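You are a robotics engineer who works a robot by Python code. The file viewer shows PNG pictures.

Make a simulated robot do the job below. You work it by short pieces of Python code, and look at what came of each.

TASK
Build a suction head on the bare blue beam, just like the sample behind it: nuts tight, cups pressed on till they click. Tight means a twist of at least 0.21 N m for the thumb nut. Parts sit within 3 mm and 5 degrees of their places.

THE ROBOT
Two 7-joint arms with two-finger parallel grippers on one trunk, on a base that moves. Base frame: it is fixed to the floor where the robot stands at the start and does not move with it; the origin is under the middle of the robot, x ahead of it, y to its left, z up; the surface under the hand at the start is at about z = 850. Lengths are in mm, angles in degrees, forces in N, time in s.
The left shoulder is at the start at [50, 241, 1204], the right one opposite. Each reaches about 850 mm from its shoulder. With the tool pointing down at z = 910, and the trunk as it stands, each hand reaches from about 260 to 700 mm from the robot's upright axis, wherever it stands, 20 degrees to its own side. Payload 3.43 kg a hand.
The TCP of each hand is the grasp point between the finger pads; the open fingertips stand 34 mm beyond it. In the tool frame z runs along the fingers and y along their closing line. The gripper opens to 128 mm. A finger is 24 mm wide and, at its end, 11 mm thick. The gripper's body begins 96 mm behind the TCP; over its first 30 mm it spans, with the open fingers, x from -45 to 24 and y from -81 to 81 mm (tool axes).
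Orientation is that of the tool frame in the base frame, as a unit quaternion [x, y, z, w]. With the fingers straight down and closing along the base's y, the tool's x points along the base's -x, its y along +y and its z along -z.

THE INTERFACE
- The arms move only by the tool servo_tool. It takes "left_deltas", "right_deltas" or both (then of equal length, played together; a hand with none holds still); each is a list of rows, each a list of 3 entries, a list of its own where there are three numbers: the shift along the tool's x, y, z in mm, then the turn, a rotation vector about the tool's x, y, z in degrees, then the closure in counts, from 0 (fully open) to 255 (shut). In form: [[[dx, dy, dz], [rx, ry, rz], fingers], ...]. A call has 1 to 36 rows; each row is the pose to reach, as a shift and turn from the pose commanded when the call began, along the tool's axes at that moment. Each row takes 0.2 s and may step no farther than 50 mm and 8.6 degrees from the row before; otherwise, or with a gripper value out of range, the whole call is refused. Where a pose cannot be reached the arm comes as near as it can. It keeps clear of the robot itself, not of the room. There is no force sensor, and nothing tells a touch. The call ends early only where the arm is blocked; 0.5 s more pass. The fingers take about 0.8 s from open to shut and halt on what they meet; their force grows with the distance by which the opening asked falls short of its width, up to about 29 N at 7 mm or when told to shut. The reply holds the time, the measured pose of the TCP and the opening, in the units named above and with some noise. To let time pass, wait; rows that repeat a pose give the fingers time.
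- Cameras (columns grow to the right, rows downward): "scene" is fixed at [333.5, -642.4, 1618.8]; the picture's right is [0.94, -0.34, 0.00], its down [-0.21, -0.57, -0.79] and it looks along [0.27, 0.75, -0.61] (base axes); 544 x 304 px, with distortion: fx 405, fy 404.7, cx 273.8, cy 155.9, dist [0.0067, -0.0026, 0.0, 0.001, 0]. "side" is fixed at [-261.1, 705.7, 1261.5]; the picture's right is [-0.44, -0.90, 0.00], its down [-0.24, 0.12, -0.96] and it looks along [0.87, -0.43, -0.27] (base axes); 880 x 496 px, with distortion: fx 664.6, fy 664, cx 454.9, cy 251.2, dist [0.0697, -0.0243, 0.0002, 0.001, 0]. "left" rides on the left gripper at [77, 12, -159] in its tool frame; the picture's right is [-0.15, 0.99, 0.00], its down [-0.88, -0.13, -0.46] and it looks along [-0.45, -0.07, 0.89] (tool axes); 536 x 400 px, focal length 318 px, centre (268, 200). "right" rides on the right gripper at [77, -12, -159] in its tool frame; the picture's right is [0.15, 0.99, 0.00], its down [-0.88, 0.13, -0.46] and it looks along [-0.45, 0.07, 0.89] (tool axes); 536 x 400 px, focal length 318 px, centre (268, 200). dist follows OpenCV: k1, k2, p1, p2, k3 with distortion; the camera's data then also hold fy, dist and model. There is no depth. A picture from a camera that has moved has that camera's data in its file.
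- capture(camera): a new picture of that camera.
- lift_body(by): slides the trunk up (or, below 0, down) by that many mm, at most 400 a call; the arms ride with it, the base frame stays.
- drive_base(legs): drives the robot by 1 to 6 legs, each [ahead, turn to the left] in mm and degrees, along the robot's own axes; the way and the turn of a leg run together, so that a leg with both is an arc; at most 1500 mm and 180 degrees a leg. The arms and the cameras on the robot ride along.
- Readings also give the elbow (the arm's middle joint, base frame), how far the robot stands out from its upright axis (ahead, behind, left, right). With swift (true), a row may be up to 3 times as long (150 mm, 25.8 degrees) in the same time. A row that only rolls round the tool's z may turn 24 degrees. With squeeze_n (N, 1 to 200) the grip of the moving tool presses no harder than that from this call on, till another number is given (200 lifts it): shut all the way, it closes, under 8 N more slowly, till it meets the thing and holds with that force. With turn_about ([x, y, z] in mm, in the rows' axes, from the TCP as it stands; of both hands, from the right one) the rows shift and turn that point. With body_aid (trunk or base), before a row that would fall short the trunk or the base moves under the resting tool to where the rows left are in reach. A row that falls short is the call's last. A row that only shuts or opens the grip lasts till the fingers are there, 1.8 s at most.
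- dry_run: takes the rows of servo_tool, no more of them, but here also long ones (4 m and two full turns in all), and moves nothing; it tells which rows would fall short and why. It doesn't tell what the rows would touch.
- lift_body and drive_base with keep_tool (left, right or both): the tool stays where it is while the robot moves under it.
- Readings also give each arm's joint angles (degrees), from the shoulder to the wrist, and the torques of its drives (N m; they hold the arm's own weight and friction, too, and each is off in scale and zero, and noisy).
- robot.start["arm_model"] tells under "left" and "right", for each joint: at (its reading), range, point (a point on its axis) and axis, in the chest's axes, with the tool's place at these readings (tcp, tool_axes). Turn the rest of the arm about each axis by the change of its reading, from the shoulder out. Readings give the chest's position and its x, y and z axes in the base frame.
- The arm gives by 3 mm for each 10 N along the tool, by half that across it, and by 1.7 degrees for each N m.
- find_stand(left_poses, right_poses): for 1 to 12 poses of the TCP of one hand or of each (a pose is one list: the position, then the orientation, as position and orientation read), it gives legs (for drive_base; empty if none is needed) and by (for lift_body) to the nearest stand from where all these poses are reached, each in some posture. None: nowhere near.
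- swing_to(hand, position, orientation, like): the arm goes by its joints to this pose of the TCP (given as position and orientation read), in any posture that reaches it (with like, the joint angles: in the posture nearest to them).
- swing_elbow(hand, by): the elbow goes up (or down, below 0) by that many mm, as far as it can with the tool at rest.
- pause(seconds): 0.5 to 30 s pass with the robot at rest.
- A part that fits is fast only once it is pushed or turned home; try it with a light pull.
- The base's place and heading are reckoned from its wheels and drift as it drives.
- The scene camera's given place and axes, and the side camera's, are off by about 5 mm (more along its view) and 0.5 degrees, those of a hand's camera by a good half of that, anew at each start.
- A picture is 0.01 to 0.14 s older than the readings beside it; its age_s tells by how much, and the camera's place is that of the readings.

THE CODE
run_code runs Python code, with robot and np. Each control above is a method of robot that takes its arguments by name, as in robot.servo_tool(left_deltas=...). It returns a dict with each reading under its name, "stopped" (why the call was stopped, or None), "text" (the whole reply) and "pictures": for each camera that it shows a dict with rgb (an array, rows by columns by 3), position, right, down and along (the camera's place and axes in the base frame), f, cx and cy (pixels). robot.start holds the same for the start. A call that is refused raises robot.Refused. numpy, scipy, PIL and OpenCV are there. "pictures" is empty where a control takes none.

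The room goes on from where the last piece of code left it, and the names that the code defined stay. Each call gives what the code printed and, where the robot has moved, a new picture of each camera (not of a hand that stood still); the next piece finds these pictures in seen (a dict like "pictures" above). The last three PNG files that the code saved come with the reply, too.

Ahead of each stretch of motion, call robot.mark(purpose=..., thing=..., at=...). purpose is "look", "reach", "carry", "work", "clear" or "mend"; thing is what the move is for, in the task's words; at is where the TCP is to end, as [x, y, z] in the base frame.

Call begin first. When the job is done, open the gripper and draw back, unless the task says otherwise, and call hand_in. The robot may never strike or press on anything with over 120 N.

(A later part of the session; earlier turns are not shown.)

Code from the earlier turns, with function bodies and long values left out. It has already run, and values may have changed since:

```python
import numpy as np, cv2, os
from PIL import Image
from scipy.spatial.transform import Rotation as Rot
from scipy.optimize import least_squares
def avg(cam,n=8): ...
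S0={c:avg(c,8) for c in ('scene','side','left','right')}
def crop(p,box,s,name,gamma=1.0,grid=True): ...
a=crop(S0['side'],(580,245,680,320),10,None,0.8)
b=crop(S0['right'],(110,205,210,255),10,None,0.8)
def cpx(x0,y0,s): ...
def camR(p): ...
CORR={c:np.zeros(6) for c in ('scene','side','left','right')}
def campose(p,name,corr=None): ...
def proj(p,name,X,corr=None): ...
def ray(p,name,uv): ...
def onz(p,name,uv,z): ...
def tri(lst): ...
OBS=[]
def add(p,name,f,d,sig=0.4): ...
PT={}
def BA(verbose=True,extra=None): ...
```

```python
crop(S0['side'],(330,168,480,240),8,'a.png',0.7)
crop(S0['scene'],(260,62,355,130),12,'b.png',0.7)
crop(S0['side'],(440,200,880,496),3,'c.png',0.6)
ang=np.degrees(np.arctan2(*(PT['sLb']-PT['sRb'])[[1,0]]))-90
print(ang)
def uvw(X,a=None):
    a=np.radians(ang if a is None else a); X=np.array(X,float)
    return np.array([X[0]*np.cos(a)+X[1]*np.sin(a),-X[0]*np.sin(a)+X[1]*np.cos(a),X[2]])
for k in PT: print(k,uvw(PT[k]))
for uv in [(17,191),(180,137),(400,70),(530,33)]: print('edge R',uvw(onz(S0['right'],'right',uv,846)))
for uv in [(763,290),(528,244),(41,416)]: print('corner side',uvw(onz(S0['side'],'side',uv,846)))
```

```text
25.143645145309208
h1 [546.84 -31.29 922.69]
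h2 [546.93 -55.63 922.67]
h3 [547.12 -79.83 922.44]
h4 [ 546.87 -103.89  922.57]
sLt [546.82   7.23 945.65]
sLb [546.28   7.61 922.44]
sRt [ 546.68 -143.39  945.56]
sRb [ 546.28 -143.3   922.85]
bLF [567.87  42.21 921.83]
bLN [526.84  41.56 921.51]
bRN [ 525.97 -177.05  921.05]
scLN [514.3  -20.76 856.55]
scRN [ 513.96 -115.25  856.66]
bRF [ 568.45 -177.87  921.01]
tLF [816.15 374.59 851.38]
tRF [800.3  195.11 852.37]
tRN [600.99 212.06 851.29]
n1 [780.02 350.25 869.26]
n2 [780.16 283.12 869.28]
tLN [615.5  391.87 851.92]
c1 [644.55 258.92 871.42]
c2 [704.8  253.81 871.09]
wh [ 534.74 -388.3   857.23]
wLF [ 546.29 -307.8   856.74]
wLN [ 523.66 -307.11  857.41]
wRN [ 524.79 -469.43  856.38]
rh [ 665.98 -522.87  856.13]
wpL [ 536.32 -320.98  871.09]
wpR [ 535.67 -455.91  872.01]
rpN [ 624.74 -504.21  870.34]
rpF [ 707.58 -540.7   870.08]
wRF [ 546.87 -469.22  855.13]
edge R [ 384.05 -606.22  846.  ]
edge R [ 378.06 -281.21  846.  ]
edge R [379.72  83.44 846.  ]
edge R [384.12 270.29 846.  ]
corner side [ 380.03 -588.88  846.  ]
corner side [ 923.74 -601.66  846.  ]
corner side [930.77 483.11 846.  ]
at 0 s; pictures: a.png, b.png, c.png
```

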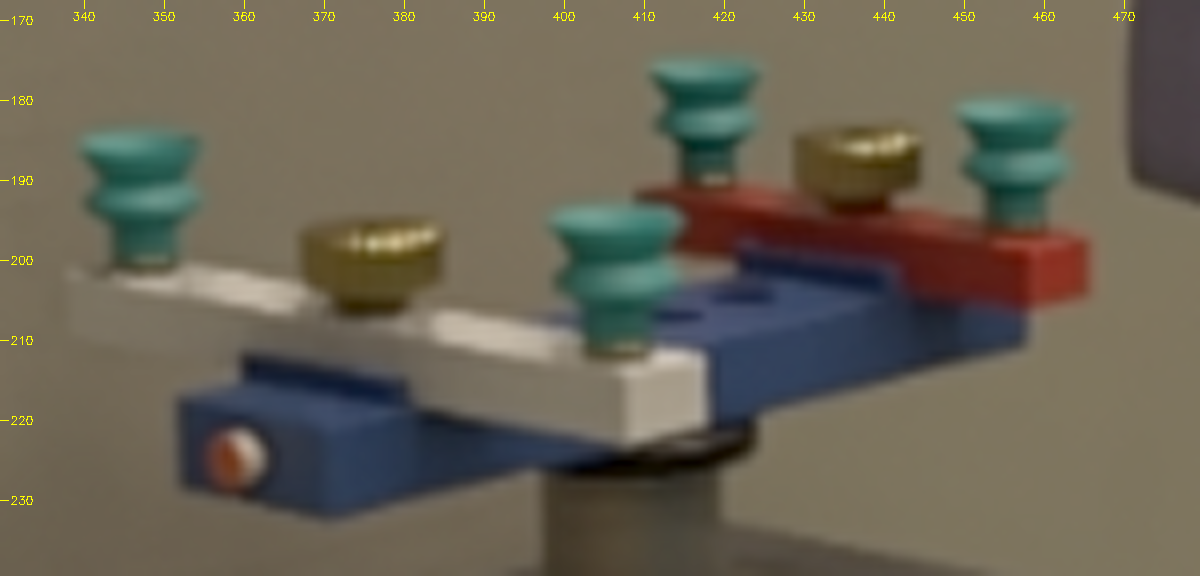

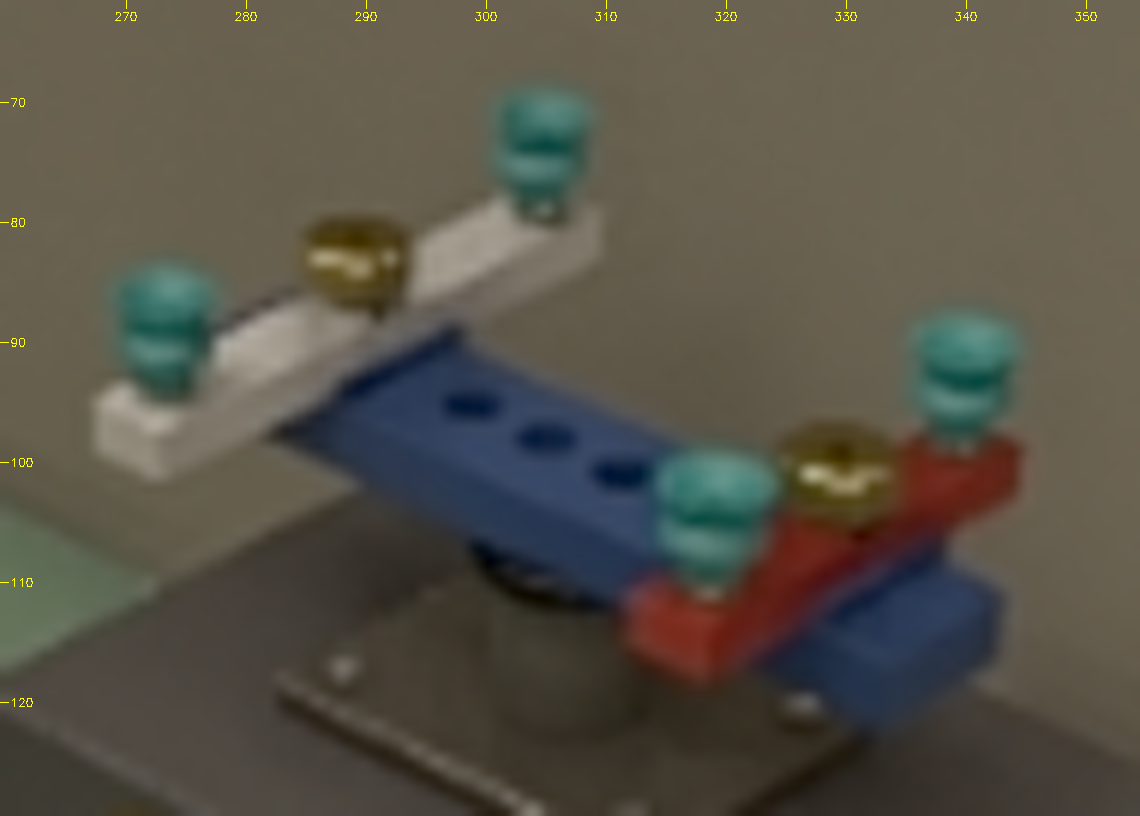

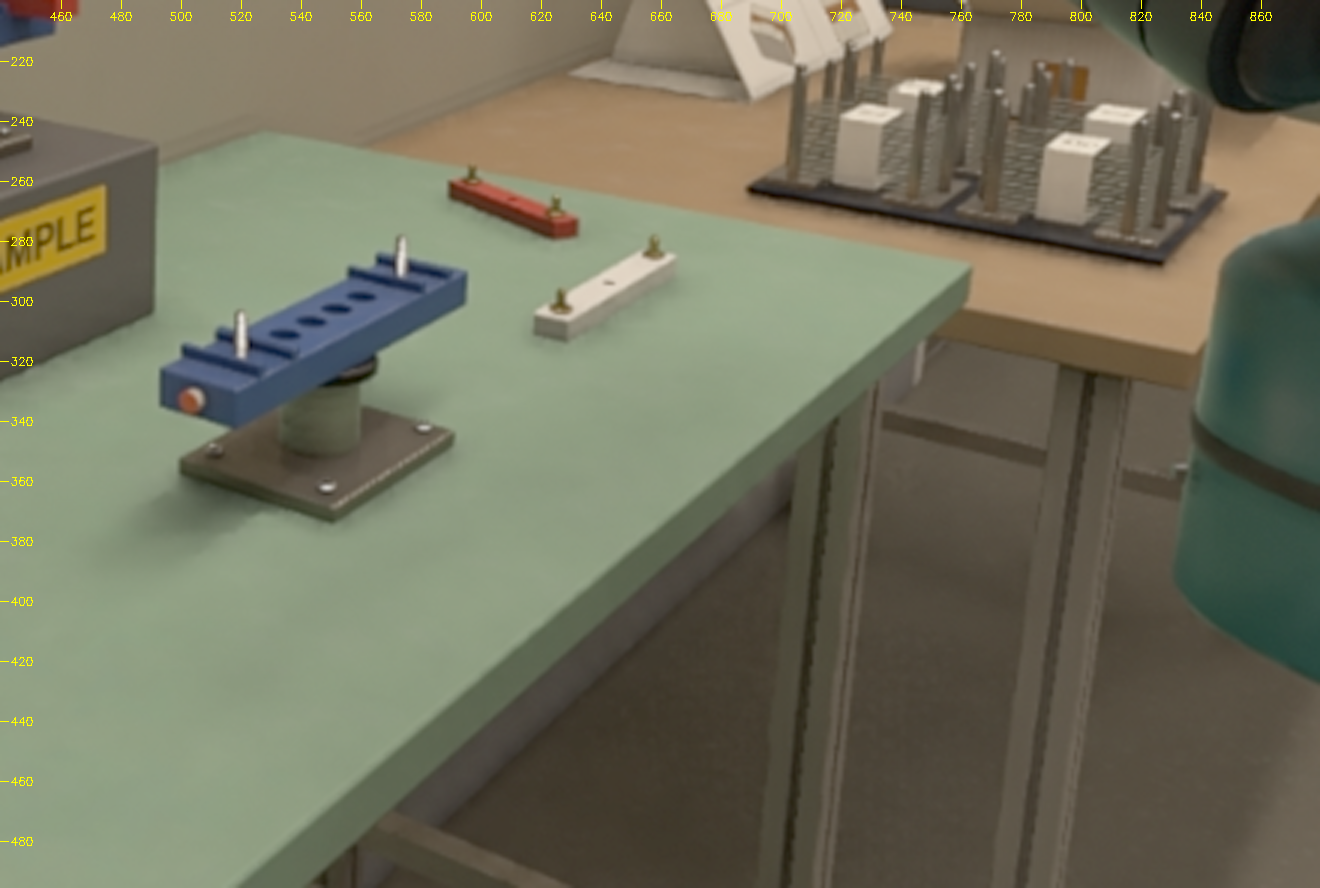

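```python
add(S0['side'],'side',cpx(330,168,8),dict(SwF=(141,143),SwN=(617,216),SrF=(705,70),SrN=(1015,110),Snw=(372,228),Snr=(857,134),SwNR=(706,354),SwNL=(624,364),SrNR=(1089,242),Sh3=(745,296)),0.6)
add(S0['scene'],'scene',cpx(260,62,12),dict(SwN=(166,293),SwF=(543,115),SrN=(716,484),SrF=(966,344),Snw=(357,240),Snr=(838,447),SwNR=(158,432),SwNL=(95,402),SrNR=(702,632)),0.6)
BA(False)
for k in PT:
    if k[0]=='S': print(k,uvw(PT[k]))
def heightat(p,name,uv,XY):
    t,d=ray(p,name,uv); s=np.dot(np.array(XY[:2])-t[:2],d[:2])/np.dot(d[:2],d[:2]); return t+s*d
f=cpx(580,245,10); print('white bottom',heightat(S0['side'],'side',f(495,688),PT['wLN']))
f=cpx(165,350,5); print('tray bottom',heightat(S0['side'],'side',f(487,624),PT['tLN']))
for k,(a,b) in dict(n1=((162,245),(284,230)),c1=((818,218),(921,212)),c1bel=((822,270),(920,262)),c1stem=((843,300),(902,298))).items():
    X=PT[k[:2]]; A=heightat(S0['side'],'side',f(*a),X);B=heightat(S0['side'],'side',f(*b),X); print(k,np.linalg.norm((A-B)[:2]),(A[2]+B[2])/2)
print('cup bottom',heightat(S0['side'],'side',f(873,306),PT['c1']), 'cup top',heightat(S0['side'],'side',f(870,217),PT['c1']))
for k in ('c3','c4'):
    uv=[o[3] for o in OBS if o[2]==k][0]; PT[k]=onz(S0['side'],'side',uv,871.3); print(k,PT[k],uvw(PT[k]))
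f=cpx(485,268,9)
print('rib top',heightat(S0['side'],'side',f(143,424),onz(S0['side'],'side',f(143,452),922.5)))
def Rdown(yaw): # yaw=0: tool x -> -X, y -> +Y
    return Rot.from_euler('z',yaw,degrees=True)*Rot.from_quat([0,1,0,0])
def pose(p,yaw): return list(map(float,p))+list(map(float,Rdown(yaw).as_quat()))
L=[pose([*PT['n1'][:2],890],25),pose([*PT['n2'][:2],890],25),pose([*PT['n1'][:2],980],25),pose([*PT['c3'][:2],890],25),pose([*PT['sLt'][:2],1000],25),pose([*PT['sRt'][:2],1000],25)]
Rr=[pose([*PT['rh'][:2],882],0),pose([*PT['rh'][:2],980],0),pose([*PT['wh'][:2],882],-65),pose([*PT['sLt'][:2],1000],25),pose([*PT['sRt'][:2],1000],25),pose([*PT['sRt'][:2],960],25)]
print(robot.find_stand(left_poses=L,right_poses=Rr)['text'])
print(robot.find_stand(left_poses=L)['text'])
print(robot.find_stand(right_poses=Rr)['text'])
```

```text
SwF [ 896.68    5.68 1074.36]
SwN [ 761.54    5.84 1074.85]
SrF [ 874.11 -144.59 1074.25]
SrN [ 783.56 -144.46 1074.44]
Snw [ 828.58    6.12 1064.5 ]
Snr [ 828.42 -143.99 1064.7 ]
SwNR [ 748.19   -4.59 1047.56]
SwNL [ 749.22   17.39 1048.64]
SrNR [ 770.22 -153.72 1045.68]
white bottom [603.91 -55.93 845.3 ]
tray bottom [390.69 616.21 845.57]
n1 28.061153988122918 864.8893237267295
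c1 24.805731930499025 877.2451621712765
c1bel 23.717965376830907 863.5103792463618
c1stem 14.288695676040017 854.4951699376447
cup bottom [473.55 508.32 852.55] cup top [473.49 508.12 876.59]
c3 [445.96 583.42 871.3 ] [651.59 338.66 871.3 ]
c4 [503.27 604.4  871.3 ] [712.38 333.29 871.3 ]
rib top [506.54 261.75 927.17]
legs: None
by: None
legs: [[0.0, 63.4], [167.7, 0.0], [0.0, -78.4]]
by: 0.0
legs: [[225.0, 0.0], [0.0, 15.0]]
by: 0.0
at 0 s; pictures: scene, side
```

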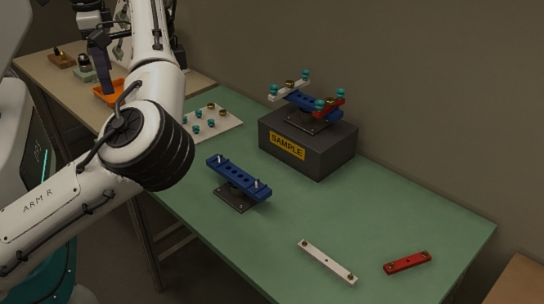

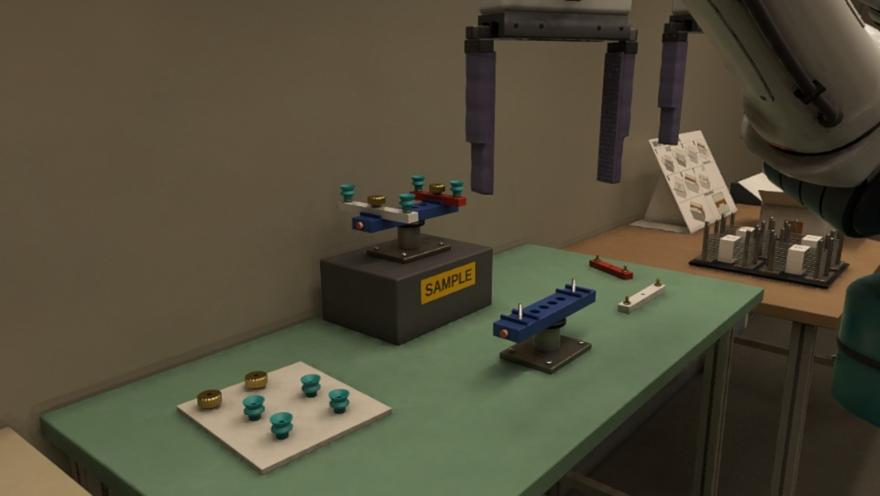

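```python
AM=robot.start['arm_model']
def FK(hand,q,full=False):
    m=AM[hand]; R=np.eye(3); t=np.zeros(3); pts=[]
    for i in range(7):
        a=np.array(m['axis'][i]);a=a/np.linalg.norm(a); p=np.array(m['point'][i])
        pts.append(R@p+t)
        Ri=Rot.from_rotvec(a*np.radians(q[i]-m['at'][i])).as_matrix()
        t=t+R@(p-Ri@p); R=R@Ri
    T=R@np.array(m['tcp'])+t; A=R@np.array(m['tool_axes']).T
    return (T,A,pts) if full else (T,A)
for h in ('left','right'):
    p=np.array(AM[h]['point']); print(h,np.linalg.norm(p[3]-p[1]),np.linalg.norm(p[5]-p[3]))
    q=np.array(AM[h]['at'])
    for e in (2,10,20,30,40,50,60):
        q[3]=e; T,A,pts=FK(h,q,True); print(e,round(np.linalg.norm(pts[5]-pts[1]),1),end='; ')
    print()
for uv in [(833,390),(846,290),(860,418)]:
    t,d=ray(S0['side'],'side',uv); s=np.dot(-t[:2],d[:2])/np.dot(d[:2],d[:2]); print(uv,t+s*d)
for uv in [(60,55),(100,45),(150,38),(195,32),(220,12)]:
    print('wheel',uv,onz(S0['left'],'left',uv,0),onz(S0['left'],'left',uv,80))
crop(S0['left'],(0,0,400,160),3,'a.png',0.6)
crop(S0['scene'],(0,60,280,304),4,'b.png',0.5)
crop(S0['right'],(0,0,536,220),2,'c.png',0.6)
```

```text
left 310.65373005969207 300.70141336548454
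2 610.6; 10 611.2; 20 607.7; 30 599.6; 40 587.0; 50 569.8; 60 548.4; 
right 310.6266408407366 300.6568309551606
2 610.6; 10 611.1; 20 607.7; 30 599.6; 40 586.9; 50 569.8; 60 548.3; 
(833, 390) [137.    87.75 944.51]
(846, 290) [ 138.69   89.47 1050.81]
(860, 418) [117.75  69.73 918.89]
wheel (60, 55) [ 121.71 -437.88    0.  ] [ 125.21 -390.29   80.  ]
wheel (100, 45) [ 111.24 -271.47   -0.  ] [ 115.36 -233.73   80.  ]
wheel (150, 38) [116.3  -75.13   0.  ] [120.12 -49.01  80.  ]
wheel (195, 32) [121.75  98.4    0.  ] [125.24 114.24  80.  ]
wheel (220, 12) [ 72.08 205.23   0.  ] [ 78.51 214.75  80.  ]
at 0 s; pictures: a.png, b.png, c.png
```

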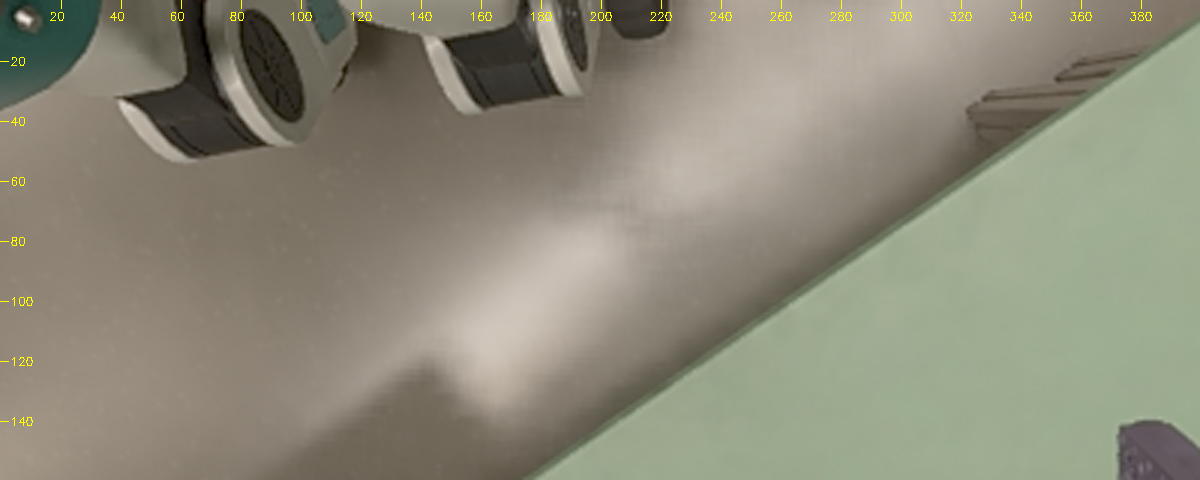

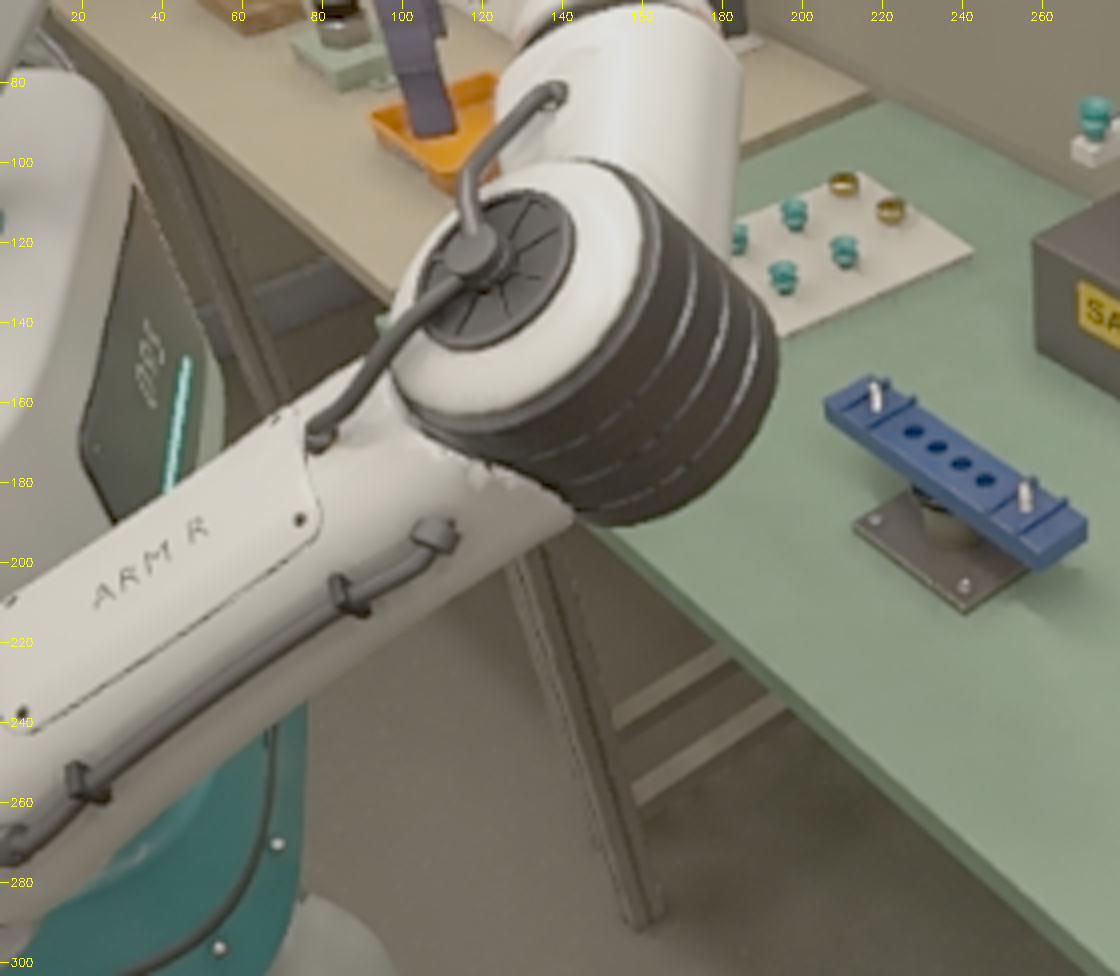

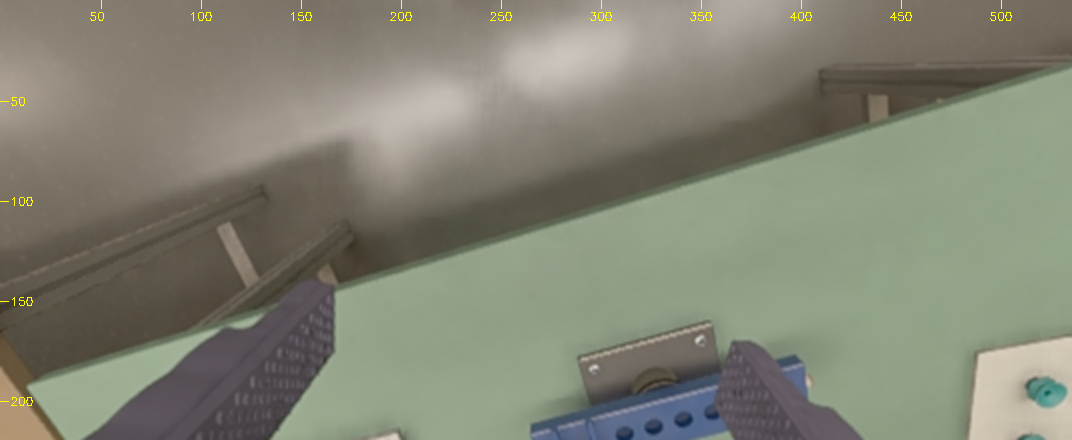

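```python
def Rz(a): return Rot.from_euler('z',a,degrees=True)
def yaw_of(q):
    R=Rot.from_quat(q).as_matrix(); return np.degrees(np.arctan2(-R[1,0],-R[0,0]))
ST=dict(robot.start)
def rows_for(p0,R0,poses):
    out=[]
    for p,R,g in poses:
        out.append([[float(x) for x in R0.inv().apply(np.array(p)-p0)],[float(x) for x in np.degrees((R0.inv()*R).as_rotvec())],int(round(g))])
    return out
def emu(X,stand=(158,45,18)):
    return Rz(-stand[2]).apply(np.array(X,float)-[stand[0],stand[1],0])
def dry(hand,lst,stand=(158,45,18)):
    p0=np.array(ST[hand+'_position']);R0=Rot.from_quat(ST[hand+'_orientation'])
    rows=rows_for(p0,R0,[(emu(p,stand),Rdown(y-stand[2]),0) for p,y in lst])
    r=robot.dry_run(**{hand+'_deltas':rows}); print(r['text']); return r
W=lambda k,z:[PT[k][0],PT[k][1],z]
dry('right',[(W('wh',1000),-65),(W('wh',884),-65),(W('wh',1000),-65),(W('sLt',1000),25),(W('sLt',960),25),(W('sLt',1030),25),(W('rh',1000),1),(W('rh',884),1),(W('rh',1000),1),(W('sRt',1000),25),(W('sRt',960),25)])
dry('left',[(W('n2',960),25),(W('n2',888),25),(W('n2',1000),25),(W('sLt',1000),25),(W('sLt',970),25),(W('sLt',1000),25),(W('n1',1000),25),(W('n1',888),25),(W('n1',1000),25),(W('sRt',1000),25),(W('sRt',970),25)])
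```

```text
every row is in reach
left hand would fall short: row 2, 3, 4, 5, 6, 7, 8, 10, 11 (row 2: joint 1, 2 at its end (1 is at the shoulder); short by 47.0 mm and 0.0 degrees; no clear posture reaches the last pose from here; it does with the base 100.0 mm ahead and 0.0 to the left; it does with the tool turned by [-12.0, 9.0, 0.0] degrees about the base axes; with body_aid the robot looks for a place from which the rows are in reach)
at 0 s; pictures: scene, side
```

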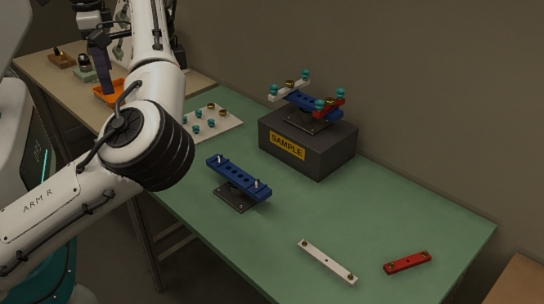

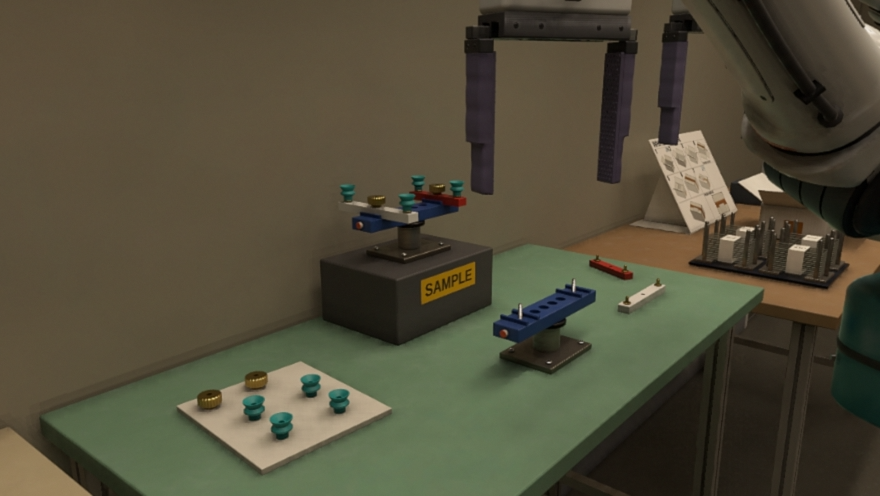

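```python
def IK(hand,p,R,q0,elb=None,w=0.02):
    rg=np.array(AM[hand]['range']); Rm=R.as_matrix()
    def res(q):
        T,A,pts=FK(hand,q,True)
        r=[T-p,np.degrees(Rot.from_matrix(A.T@Rm).as_rotvec())*3,(q-q0)*w*0.1]
        if elb is not None: r.append([(pts[3][2]-elb)*0.1])
        return np.concatenate(r)
    s=least_squares(res,np.clip(q0,rg[:,0]+1.1,rg[:,1]-1.1),bounds=(rg[:,0]+1,rg[:,1]-1))
    T,A,pts=FK(hand,s.x,True); return s.x,np.linalg.norm(T-p),pts[3]
ch=np.array([0,0,1203.3])
qL=np.array([100,30,70,60,-110,-90,0.])
for nm,z in [('n2',990),('n2',888),('n1',888),('c1',890),('sLt',970),('sRt',970)]:
    for elb in (120,60,0):
        best=None
        for q0 in ([100,30,70,60,-110,-90,0.],[100,30,-70,60,110,-90,0.],[100,30,70,60,70,90,0.],[100,30,-70,60,-70,90,0.]):
            q,e,E=IK('left',emu(W(nm,z))-ch,Rdown(7),np.array(q0,float),elb)
            if e<1 and abs(E[2]-elb)<15 and q[5]<0: best=(q,E)
        print(nm,z,elb,best)
print('right')
q=np.array(ST['right_joint angles'])
for nm,z,y in [('wh',1000,-65),('wh',884,-65),('sLt',960,25),('rh',884,1),('sRt',960,25)]:
    q,e,E=IK('right',emu(W(nm,z))-ch,Rdown(y-18),q); print(nm,q,e,E)
```

```text
n2 990 120 (array([ 118.19,   34.91, -146.  ,   61.73,  130.64,  -70.89,   15.09]), array([287.57, 409.29, 108.53]))
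n2 990 60 (array([ 106.78,   42.92, -118.21,   61.67,  108.79,  -81.63,   21.33]), array([281.59, 439.28,  59.99]))
n2 990 0 (array([ 89.51,  45.4 , -84.31,  61.67,  87.16, -94.53,  23.13]), array([281.85, 447.87,   0.  ]))
n2 888 120 None
n2 888 60 (array([ 106.18,   33.88, -146.  ,   59.47,  130.04,  -60.42,   14.71]), array([307.81, 404.59,  57.56]))
n2 888 0 (array([  91.68,   42.91, -110.66,   59.46,  101.3 ,  -73.93,   21.72]), array([289.91, 438.46,  -0.01]))
n1 888 120 None
n1 888 60 (array([ 104.63,   39.08, -146.  ,   53.62,  130.78,  -62.71,    5.43]), array([293.9 , 427.8 ,  46.52]))
n1 888 0 (array([  91.96,   46.67, -112.89,   53.5 ,  104.26,  -73.74,   11.5 ]), array([276.28, 453.95,  -0.01]))
c1 890 120 (array([ 116.8 ,  -19.15,  140.9 ,  102.39, -112.97,  -47.4 ,  -55.39]), array([322.09, 151.24, 119.99]))
c1 890 60 (array([ 113.83,   56.83, -136.34,  102.41,   98.04,  -62.23,   45.34]), array([221.62, 493.  ,  59.99]))
c1 890 0 (array([  92.12,   63.54, -106.82,  102.41,   87.68,  -75.23,   46.03]), array([205.39, 510.1 ,  -0.01]))
sLt 970 120 (array([ 116.24,   23.95, -118.17,  114.35,  106.47,  -65.91,   87.89]), array([314.72, 350.8 , 119.99]))
sLt 970 60 (array([ 103.26,   28.45, -103.91,  114.35,   97.69,  -78.48,   90.71]), array([325.42, 371.69,  60.  ]))
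sLt 970 0 (array([ 89.96,  29.81, -89.44, 114.35,  90.19, -90.5 ,  91.54]), array([328.93, 377.87,   0.  ]))
sRt 970 120 (array([ 114.56,   -4.01, -116.25,   88.75,  117.83,  -65.21,   87.71]), array([333.8 , 201.51, 119.99]))
sRt 970 60 (array([ 101.95,    0.44, -102.46,   88.75,  102.48,  -78.16,   92.7 ]), array([354.32, 223.94,  60.  ]))
sRt 970 0 (array([ 89.96,   1.7 , -89.48,  88.75,  89.95, -90.52,  94.05]), array([360.47, 230.28,   0.  ]))
right
wh [ 98.16  65.95 -93.64 112.42  94.53 -92.25 129.45] 8.514338862857197e-05 [ 193.35 -516.09   19.33]
wh [  85.91   64.52 -100.69  110.56   83.17  -77.18  129.97] 1.9385450869757607e-05 [ 200.54 -512.53  -14.44]
sLt [ 91.48  -0.44 -92.83  90.07  91.48 -87.15  83.43] 8.78672226586027e-05 [ 359.73 -218.77    7.07]
rh [ 83.37  48.84 -95.12  58.85  91.5  -79.08  27.06] 7.781204349654647e-05 [ 267.41 -461.41  -27.01]
sRt [ 92.03  26.7  -93.62 109.04  90.83 -86.84  75.26] 7.560894243698008e-05 [ 335.81 -362.54    8.91]
at 0 s; pictures: none, as the robot has not moved
```

```python
def upd(r):
    for k,v in r.items():
        if k not in ('pictures',): ST[k]=v
    return r
robot.mark(purpose='reach',thing='white bar',at=[649,-124,885])
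r=upd(robot.drive_base(legs=[[40,18],[125,0]])); print(r['text'])
```

```text
time_s: 2.6
left_position: [291.5, 464.8, 1192.4]
left_orientation: [-0.158, 0.987, 0.0, 0.0]
left_grip_width: 128.1
left_joint angles: [23.7, 123.6, 7.7, 122.7, 134.8, -98.4, 31.2]
left_joint torques: [2.36, 6.67, 4.62, -4.12, 0.05, -0.13, -0.1]
left_elbow: [-0.2, 515.5, 1371.5]
right_position: [498.6, 197.7, 1209.5]
right_orientation: [-0.157, 0.988, -0.001, 0.0]
right_grip_width: 128.1
right_joint angles: [116.5, 3.4, -76.5, 80.9, 115.0, -107.6, 84.6]
right_joint torques: [8.7, 2.2, 3.5, -1.95, 0.17, -0.04, 0.05]
right_elbow: [541.1, -81.7, 1348.0]
trunk travel left (down, up): [-375.0, 26.0]
robot x, y, heading: [161.4, 46.0, 18.3]
stands out: [416.0, 280.0, 572.0, 301.0]
chest position: [158.5, 44.6, 1204.4]
chest axes: [[0.9503, 0.3112, -0.0007], [-0.3112, 0.9503, 0.0], [0.0006, 0.0002, 1.0]]
at 3 s; pictures: scene, right, left, side
```

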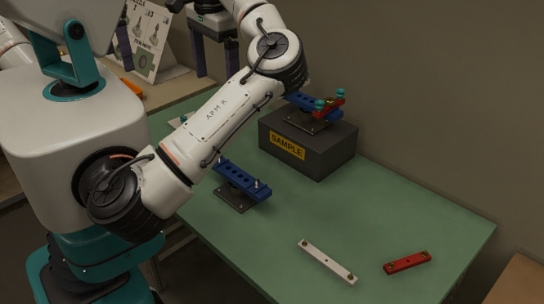

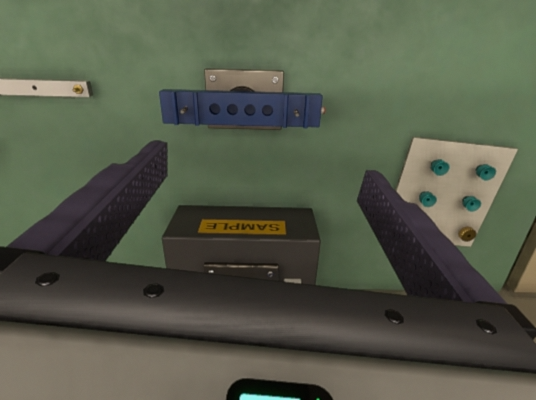

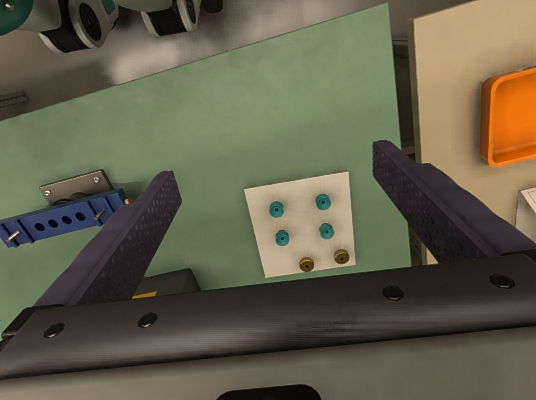

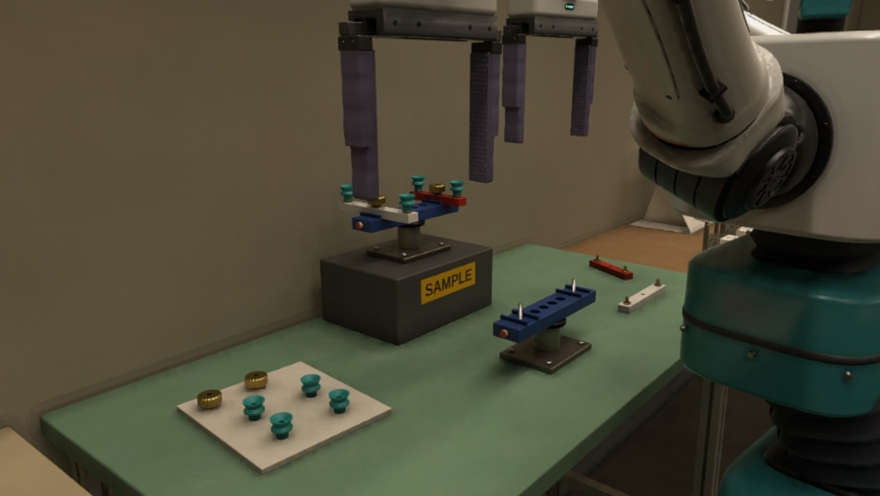

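```python
S1={c:avg(c,8) for c in ('left','right','side','scene')}
def over(p,name,box,s,fn,keys=None,gamma=0.8,pts=None):
    a=crop(p,box,s,None,gamma); x0=max(int(round(box[0])),0);y0=max(int(round(box[1])),0)
    D={k:PT[k] for k in (keys if keys is not None else PT)}
    if pts: D.update(pts)
    for k,X in D.items():
        u,v=proj(p,name,np.array(X,float)); U,V=(u-x0+.5)*s,(v-y0+.5)*s
        if 0<U<a.shape[1] and 0<V<a.shape[0]:
            cv2.drawMarker(a,(int(U),int(V)),(255,0,255),cv2.MARKER_CROSS,7,1); cv2.putText(a,k,(int(U)+5,int(V)-5),cv2.FONT_HERSHEY_SIMPLEX,0.35,(255,0,255),1)
    if fn: Image.fromarray(a).save(fn)
    return a
over(S1['right'],'right',(155,60,335,140),7,'a.png')
over(S1['left'],'left',(235,160,365,285),8,'b.png')
a=over(S1['right'],'right',(390,130,525,255),6,None);b=over(S1['left'],'left',(0,160,135,255),6,None);c=over(S1['right'],'right',(0,70,135,105),6,None)
Image.fromarray(np.vstack([a,b,c])).save('c.png')
```

```text
at 3 s; pictures: a.png, b.png, c.png
```

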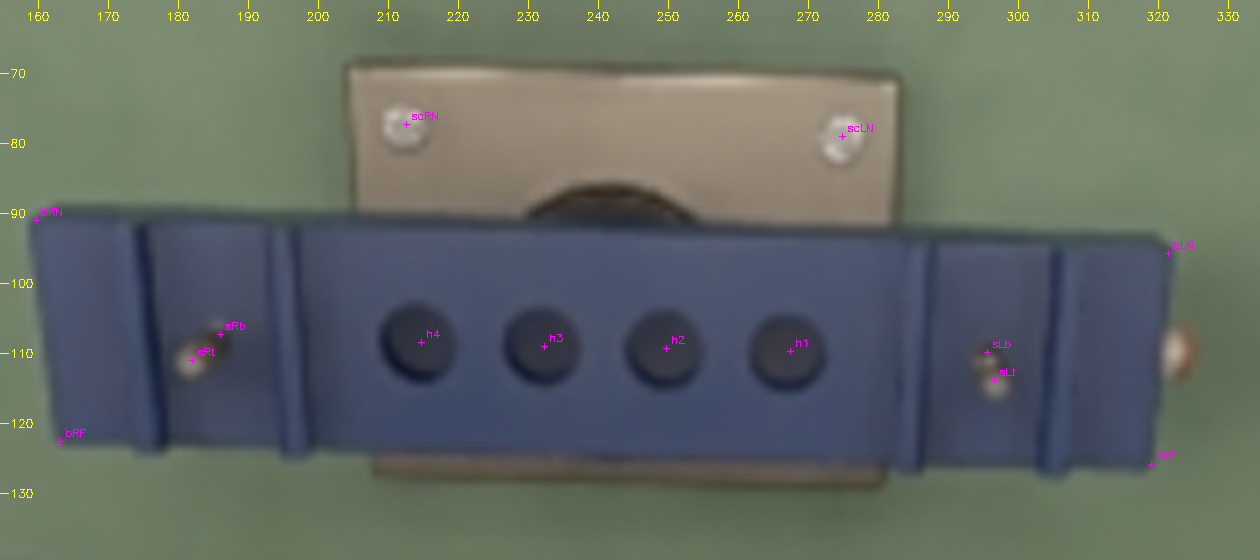

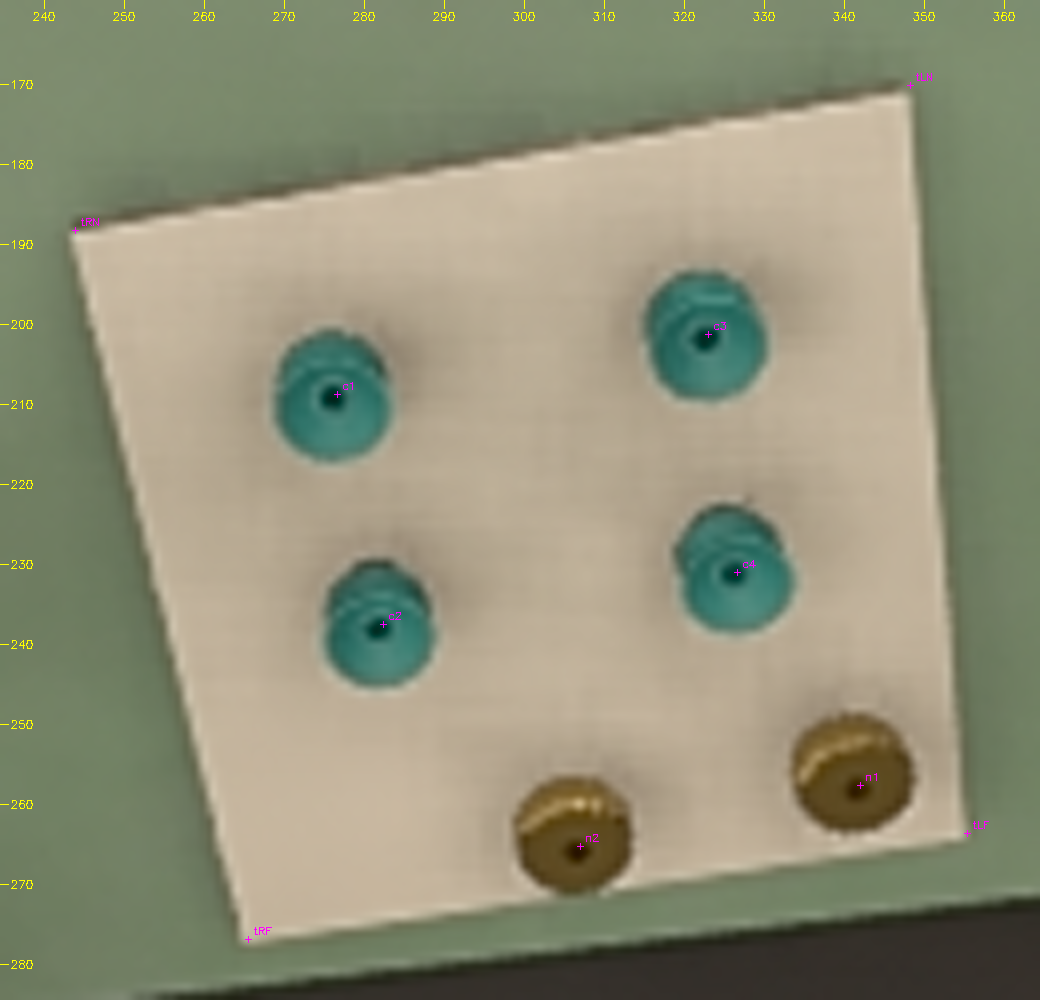

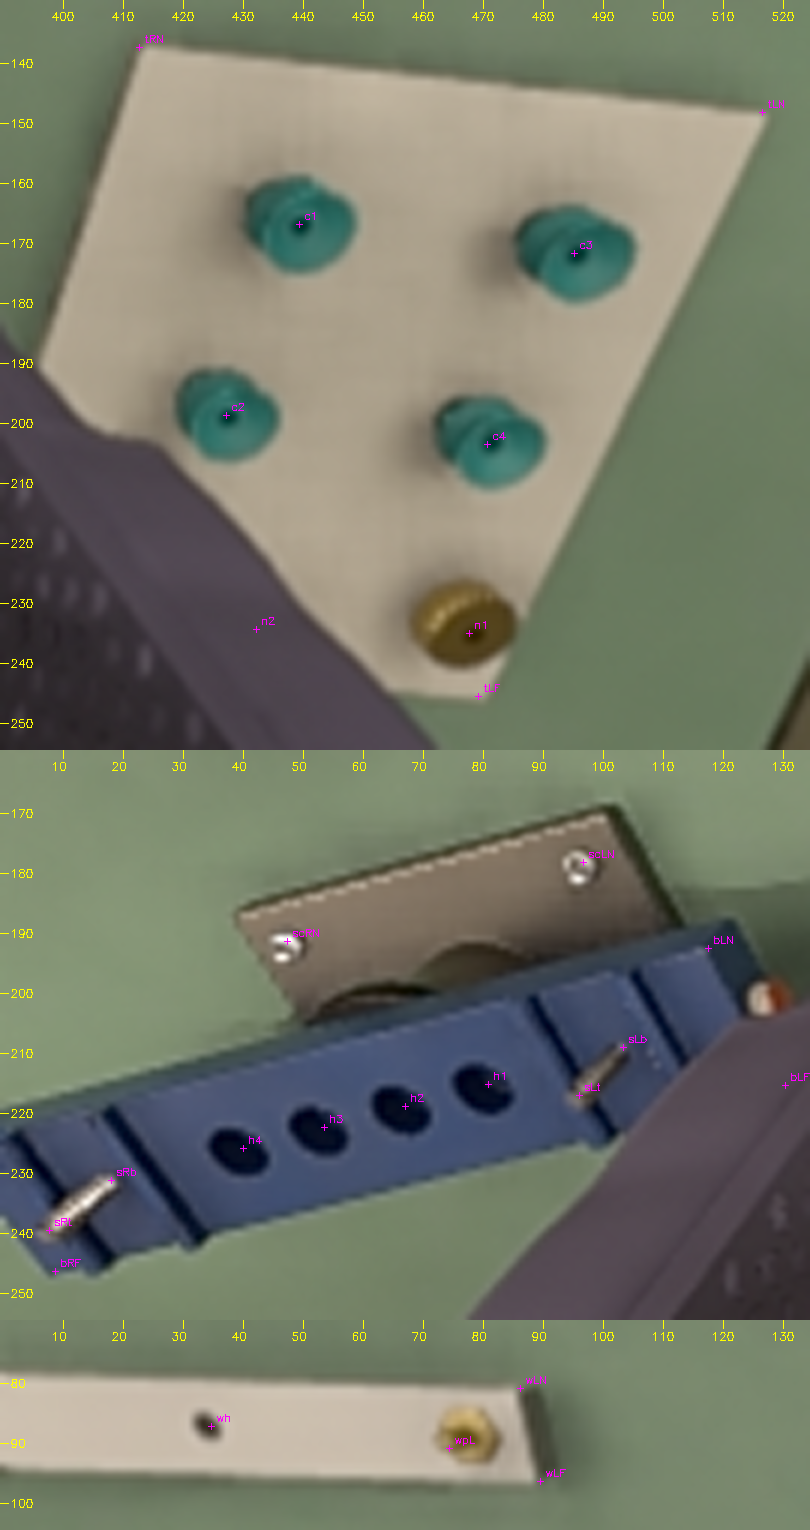

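```python
def gray(p): return p['flt']@np.array([.3,.5,.2]) if 'flt' in p else p['rgb'].astype(float)@np.array([.3,.5,.2])
def blob(p,uv,rad,ch=None,frac=0.5,dark=True):
    g=gray(p) if ch is None else p['flt']@np.array(ch,float)
    if not dark: g=-g
    uv=np.array(uv,float); s=8
    for it in range(3):
        R=int(rad+2); c=np.round(uv).astype(int)
        sub=cv2.getRectSubPix(g.astype(np.float32),(2*R+1,2*R+1),(float(c[0]),float(c[1])))
        sub=cv2.resize(sub,None,fx=s,fy=s,interpolation=cv2.INTER_CUBIC)
        yy,xx=np.mgrid[:sub.shape[0],:sub.shape[1]]; xx=(xx+.5)/s-.5+c[0]-R; yy=(yy+.5)/s-.5+c[1]-R
        d=np.hypot(xx-uv[0],yy-uv[1]); lo=np.percentile(sub[d<rad*0.6],10); hi=np.median(sub[(d>rad*0.85)&(d<rad)])
        m=((sub<lo+frac*(hi-lo))&(d<rad)).astype(np.uint8)
        n,lab,st,cen=cv2.connectedComponentsWithStats(m); k=1+np.argmax(st[1:,4]); m=lab==k
        uv=np.array([xx[m].mean(),yy[m].mean()])
    return uv,2*np.sqrt(m.sum()/np.pi)/s
for p in S0.values(): p['old']=True
S1['side']['old']=True; S1['scene']['old']=True
DR=np.zeros(3)
def campose(p,name,corr=None,dr=None,own=None):
    c=CORR[name] if corr is None else corr
    o=p.get('own') if own is None else own
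    if o is not None: c=c+o
    R=p.get('_R')
    if R is None: R=camR(p); p['_R']=R
    t=np.array(p['position'])+R@c[:3]; R=R@Rot.from_rotvec(np.radians(c[3:6])).as_matrix()
    if p.get('old') or name in('scene','side'):
        d=DR if dr is None else dr; Q=Rz(d[2]).as_matrix(); c0=np.array([158,45,0.])
        t=Q@(t-c0)+c0+[d[0],d[1],0]; R=Q@R
    return t,R
def proj(p,name,X,corr=None,dr=None,own=None):
    t,R=campose(p,name,corr,dr,own); q=(np.atleast_2d(X)-t)@R
    x=q[:,0]/q[:,2]; y=q[:,1]/q[:,2]
    if 'dist' in p:
        k1,k2,p1,p2,k3=p['dist']; r2=x*x+y*y; d=1+k1*r2+k2*r2**2+k3*r2**3
        x,y=x*d+2*p1*x*y+p2*(r2+2*x*x), y*d+p1*(r2+2*y*y)+2*p2*x*y
    o=np.stack([p['f']*x+p['cx'],p.get('fy',p['f'])*y+p['cy']],1)
    return o[0] if np.ndim(X)==1 else o
EXTRA=[]
def BA(verbose=True,keys=None):
    global DR
    from collections import Counter
    cnt=Counter(o[2] for o in OBS); names=[k for k in cnt if cnt[k]>=2]
    for k in names:
        if k not in PT: PT[k]=tri([(o[0],o[1],o[3]) for o in OBS if o[2]==k])
    cams=list(CORR); ob=[o for o in OBS if o[2] in names]
    groups={}
    for o in ob: groups.setdefault(id(o[0]),[]).append(o)
    G=list(groups.values()); H=[g[0][0] for g in G if g[0][1] in('left','right')]; hi={id(p):i for i,p in enumerate(H)}
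    x0=np.concatenate([CORR[c] for c in cams]+[DR]+[PT[k] for k in names]+[p.get('own',np.zeros(6)) for p in H]); n=27+3*len(names)
    sg={'scene':[4,4,7,.4,.4,.4],'side':[4,4,7,.4,.4,.4],'left':[2,2,3,.3,.3,.3],'right':[2,2,3,.3,.3,.3]}
    ix={k:i for i,k in enumerate(names)}
    GI=[(g[0][0],g[0][1],np.array([ix[o[2]] for o in g]),np.array([o[3] for o in g]),np.array([o[4] for o in g])[:,None]) for g in G]
    def res(x):
        C={c:x[6*i:6*i+6] for i,c in enumerate(cams)}; Qa=x[27:n].reshape(-1,3); O=x[n:].reshape(-1,6); r=[]
        for p,nm,I,U,s_ in GI:
            r.append(((proj(p,nm,Qa[I],C[nm],x[24:27],O[hi[id(p)]] if id(p) in hi else None)-U)/s_).ravel())
        r+=[C[c]/sg[c] for c in cams]+[x[24:27]/[3,3,.4],(O/[.15,.15,.15,.03,.03,.03]).ravel()]
        Q=dict(zip(names,Qa))
        for e in EXTRA: r.append(np.array(e(Q,C),float).ravel())
        return np.concatenate(r)
    s=least_squares(res,x0,loss='soft_l1',f_scale=1.5,max_nfev=30)
    for i,c in enumerate(cams): CORR[c]=s.x[6*i:6*i+6]
    DR=s.x[24:27]
    for k,v in zip(names,s.x[27:n].reshape(-1,3)): PT[k]=v
    for p,o in zip(H,s.x[n:].reshape(-1,6)): p['own']=o
    print(CORR,DR)
    if verbose:
        for k in (keys or names): print(k,PT[k],[ (o[1][:2],round(float(np.linalg.norm(proj(o[0],o[1],PT[k])-o[3])),1)) for o in ob if o[2]==k])
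def addblob(p,name,keys,diam,sig=0.15,ch=None):
    for k in keys:
        t,R=campose(p,name); sc=p['f']/((PT[k]-t)@R[:,2]); uv0=proj(p,name,PT[k])
        uv,d=blob(p,uv0,diam*sc*0.5*1.35+1,ch); print(name,k,uv-uv0,round(d/sc,1))
        OBS[:]=[o for o in OBS if not(o[0] is p and o[2]==k)]
        OBS.append((p,name,k,uv,sig))
HK=['h1','h2','h3','h4']; B=[0,0,1]
addblob(S1['right'],'right',HK,14,ch=B); addblob(S1['left'],'left',HK,14,ch=B); addblob(S0['left'],'left',HK,14,ch=B); addblob(S0['right'],'right',HK[1:],14,ch=B)
addblob(S1['left'],'left',['c1','c2','c3','c4','n1','n2'],5); addblob(S1['right'],'right',['c1','c2','c3','c4','n1'],5,0.25); addblob(S1['right'],'right',['wh'],7); addblob(S0['right'],'right',['wh'],7)
add(S1['right'],'right',cpx(155,60,7),dict(scRN=(404,127),scLN=(841,139),sRt=(190,363),sLt=(995,384)),0.3)
add(S1['left'],'left',cpx(235,160,8),dict(tRN=(71,236),tLN=(908,92),tLF=(964,838),tRF=(243,943)),0.3)
add(S1['right'],'right',cpx(390,130,6),dict(tRN=(142,45),tLN=(767,115),tLF=(486,701)),0.3)
add(S1['left'],'left',cpx(0,160,6),dict(scRN=(284,947-750),scLN=(578,866-750),sRt=(44,1236-750),sLt=(574,1103-750)),0.4)
add(S1['right'],'right',cpx(0,70,6),dict(wLN=(518,1388-1320),wLF=(536,1483-1320)),0.3)
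EXTRA.append(lambda Q,C:[(Q[k][2]-Q['h1'][2])/0.1 for k in HK[1:]]+[(Q[k][2]-Q['c1'][2])/0.1 for k in ('c2','c3','c4')]+[(Q['n1'][2]-Q['n2'][2])/0.1]+[(Q[k][2]-Q['tLN'][2])/0.2 for k in('tLF','tRF','tRN')])
BA()
```

```text
right h1 [-0.44  0.5 ] 15.4
right h2 [-0.49  0.44] 15.4
right h3 [-0.45  0.23] 15.2
right h4 [-0.7   0.36] 14.9
left h1 [-0.97  0.81] 13.5
left h2 [-0.81  0.67] 13.4
left h3 [-1.    0.64] 13.4
left h4 [-0.81  0.68] 13.5
left h1 [-0.08  0.36] 12.9
left h2 [-0.06  0.18] 12.8
left h3 [-0.16  0.18] 12.8
left h4 [-0.12  0.19] 12.7
right h2 [0.02 0.36] 13.3
right h3 [-0.02  0.25] 13.2
right h4 [-0.02  0.23] 13.2
left c1 [-0.59  0.46] 5.1
left c2 [-0.65  0.61] 5.0
left c3 [-0.32  0.6 ] 5.1
left c4 [-0.41  0.18] 5.1
left n1 [-0.32  0.53] 5.4
left n2 [-0.43  0.65] 5.3
right c1 [0.23 0.24] 5.0
right c2 [0.36 0.28] 5.0
right c3 [0.5  0.09] 5.1
right c4 [ 0.71 -0.38] 5.4
right n1 [0.81 0.35] 5.4
right wh [-0.74 -0.07] 6.2
right wh [ 0.03 -0.  ] 5.7
{'scene': array([ 1.8 ,  1.09,  0.16, -0.06, -0.16,  0.32]), 'side': array([-1.98, -0.34,  0.5 ,  0.16, -0.25, -0.14]), 'left': array([-1.08, -0.23, -0.38, -0.01,  0.09,  0.13]), 'right': array([ 0.94,  0.03, -0.26, -0.21,  0.09,  0.15])} [ 0.2  -0.43 -0.01]
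h1 [509.88 203.84 923.38] [('si', 0.2), ('sc', 0.3), ('ri', 0.1), ('le', 0.1), ('le', 0.1)]
h2 [520.13 181.94 923.37] [('si', 0.2), ('sc', 0.3), ('ri', 0.1), ('le', 0.1), ('le', 0.0), ('ri', 0.1)]
h3 [530.27 160.06 923.38] [('si', 0.2), ('sc', 0.2), ('ri', 0.0), ('le', 0.0), ('le', 0.0), ('ri', 0.0)]
h4 [540.44 138.17 923.36] [('si', 0.1), ('sc', 0.2), ('ri', 0.1), ('le', 0.1), ('le', 0.0), ('ri', 0.1)]
sLt [493.18 239.04 946.65] [('si', 0.1), ('sc', 0.3), ('le', 0.4), ('ri', 0.1), ('le', 0.5)]
sLb [492.27 239.14 923.23] [('si', 0.1), ('sc', 0.4), ('le', 0.2)]
sRt [556.63 102.59 946.53] [('si', 0.3), ('sc', 0.3), ('ri', 0.4), ('ri', 0.1), ('le', 0.3)]
sRb [556.18 102.38 923.7 ] [('si', 0.2), ('sc', 0.2), ('ri', 0.3)]
bLF [497.18 279.68 922.61] [('si', 0.0), ('sc', 0.1), ('le', 0.1)]
bLN [460.39 261.44 922.11] [('si', 0.2), ('sc', 0.2), ('ri', 0.2), ('le', 0.5)]
bRN [552.04  63.24 921.95] [('si', 0.1), ('sc', 0.0), ('ri', 0.2)]
scLN [475.62 199.79 857.25] [('si', 0.2), ('sc', 0.3), ('ri', 0.1), ('le', 0.2), ('ri', 0.2), ('le', 0.2)]
scRN [515.42 114.27 857.36] [('si', 0.3), ('sc', 0.4), ('ri', 0.2), ('le', 0.1), ('ri', 0.1), ('le', 0.2)]
bRF [590.73  80.45 921.9 ] [('sc', 0.2), ('ri', 0.1)]
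tLF [580.85 687.23 852.48] [('sc', 0.3), ('si', 0.4), ('le', 0.2), ('ri', 0.6)]
tRF [643.53 517.2  852.49] [('sc', 0.3), ('si', 0.2), ('ri', 0.1), ('le', 0.1)]
tRN [454.82 447.59 852.37] [('sc', 1.5), ('si', 0.3), ('ri', 0.5), ('le', 0.2), ('le', 0.2), ('ri', 0.4)]
n1 [558.54 649.65 870.  ] [('sc', 0.2), ('si', 0.1), ('le', 0.0), ('ri', 0.2)]
n2 [587.61 588.6  869.99] [('sc', 0.1), ('si', 0.0), ('ri', 0.3), ('le', 0.3), ('le', 0.0)]
tLN [392.03 617.3  852.45] [('si', 0.3), ('le', 0.1), ('le', 0.1), ('ri', 0.2)]
c1 [474.78 508.7  871.84] [('si', 0.3), ('ri', 0.2), ('le', 0.2), ('le', 0.1), ('ri', 0.1)]
c2 [531.59 529.66 871.83] [('si', 0.3), ('ri', 0.2), ('le', 0.1), ('le', 0.1), ('ri', 0.1)]
c3 [447.14 584.36 871.84] [('si', 0.2), ('le', 0.1), ('ri', 0.1)]
c4 [503.75 605.15 871.85] [('si', 0.4), ('le', 0.0), ('ri', 0.2)]
wh [ 648.95 -123.68  858.54] [('si', 0.3), ('sc', 0.2), ('ri', 0.1), ('ri', 0.1)]
wLF [625.97 -46.27 857.7 ] [('si', 0.4), ('sc', 0.4), ('ri', 0.2), ('ri', 0.1)]
wLN [604.7  -55.05 858.44] [('si', 0.2), ('sc', 0.3), ('ri', 0.1), ('ri', 0.1)]
wRN [ 674.7  -201.47  857.5 ] [('si', 0.2), ('sc', 0.2)]
rh [ 825.08 -189.74  857.19] [('si', 0.1), ('sc', 0.1)]
wpL [622.38 -62.43 872.11] [('si', 0.2), ('sc', 0.2)]
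wpR [ 678.83 -184.65  873.11] [('si', 0.2), ('sc', 0.2)]
rpN [ 779.87 -190.43  871.41] [('si', 0.2), ('sc', 0.2)]
rpF [ 870.27 -188.19  871.11] [('si', 0.2), ('sc', 0.2)]
wRF [ 694.69 -191.69  855.8 ] [('sc', 0.0), ('ri', 0.0)]
SwF [ 810.58  386.7  1075.24] [('si', 0.0), ('sc', 0.1)]
SwN [ 688.07  329.28 1075.72] [('si', 0.1), ('sc', 0.1)]
SrF [ 853.87  240.98 1075.01] [('si', 0.0), ('sc', 0.0)]
SrN [ 771.76  202.53 1075.19] [('si', 0.0), ('sc', 0.0)]
Snw [ 748.69  358.1  1065.36] [('si', 0.0), ('sc', 0.1)]
Snr [ 812.21  222.08 1065.46] [('si', 0.1), ('sc', 0.2)]
SwNR [ 680.41  314.16 1048.4 ] [('si', 0.1), ('sc', 0.1)]
SwNL [ 672.02  334.52 1049.51] [('si', 0.3), ('sc', 0.7)]
SrNR [ 763.62  188.49 1046.41] [('si', 0.0), ('sc', 0.1)]
at 3 s; pictures: none, as the robot has not moved
```

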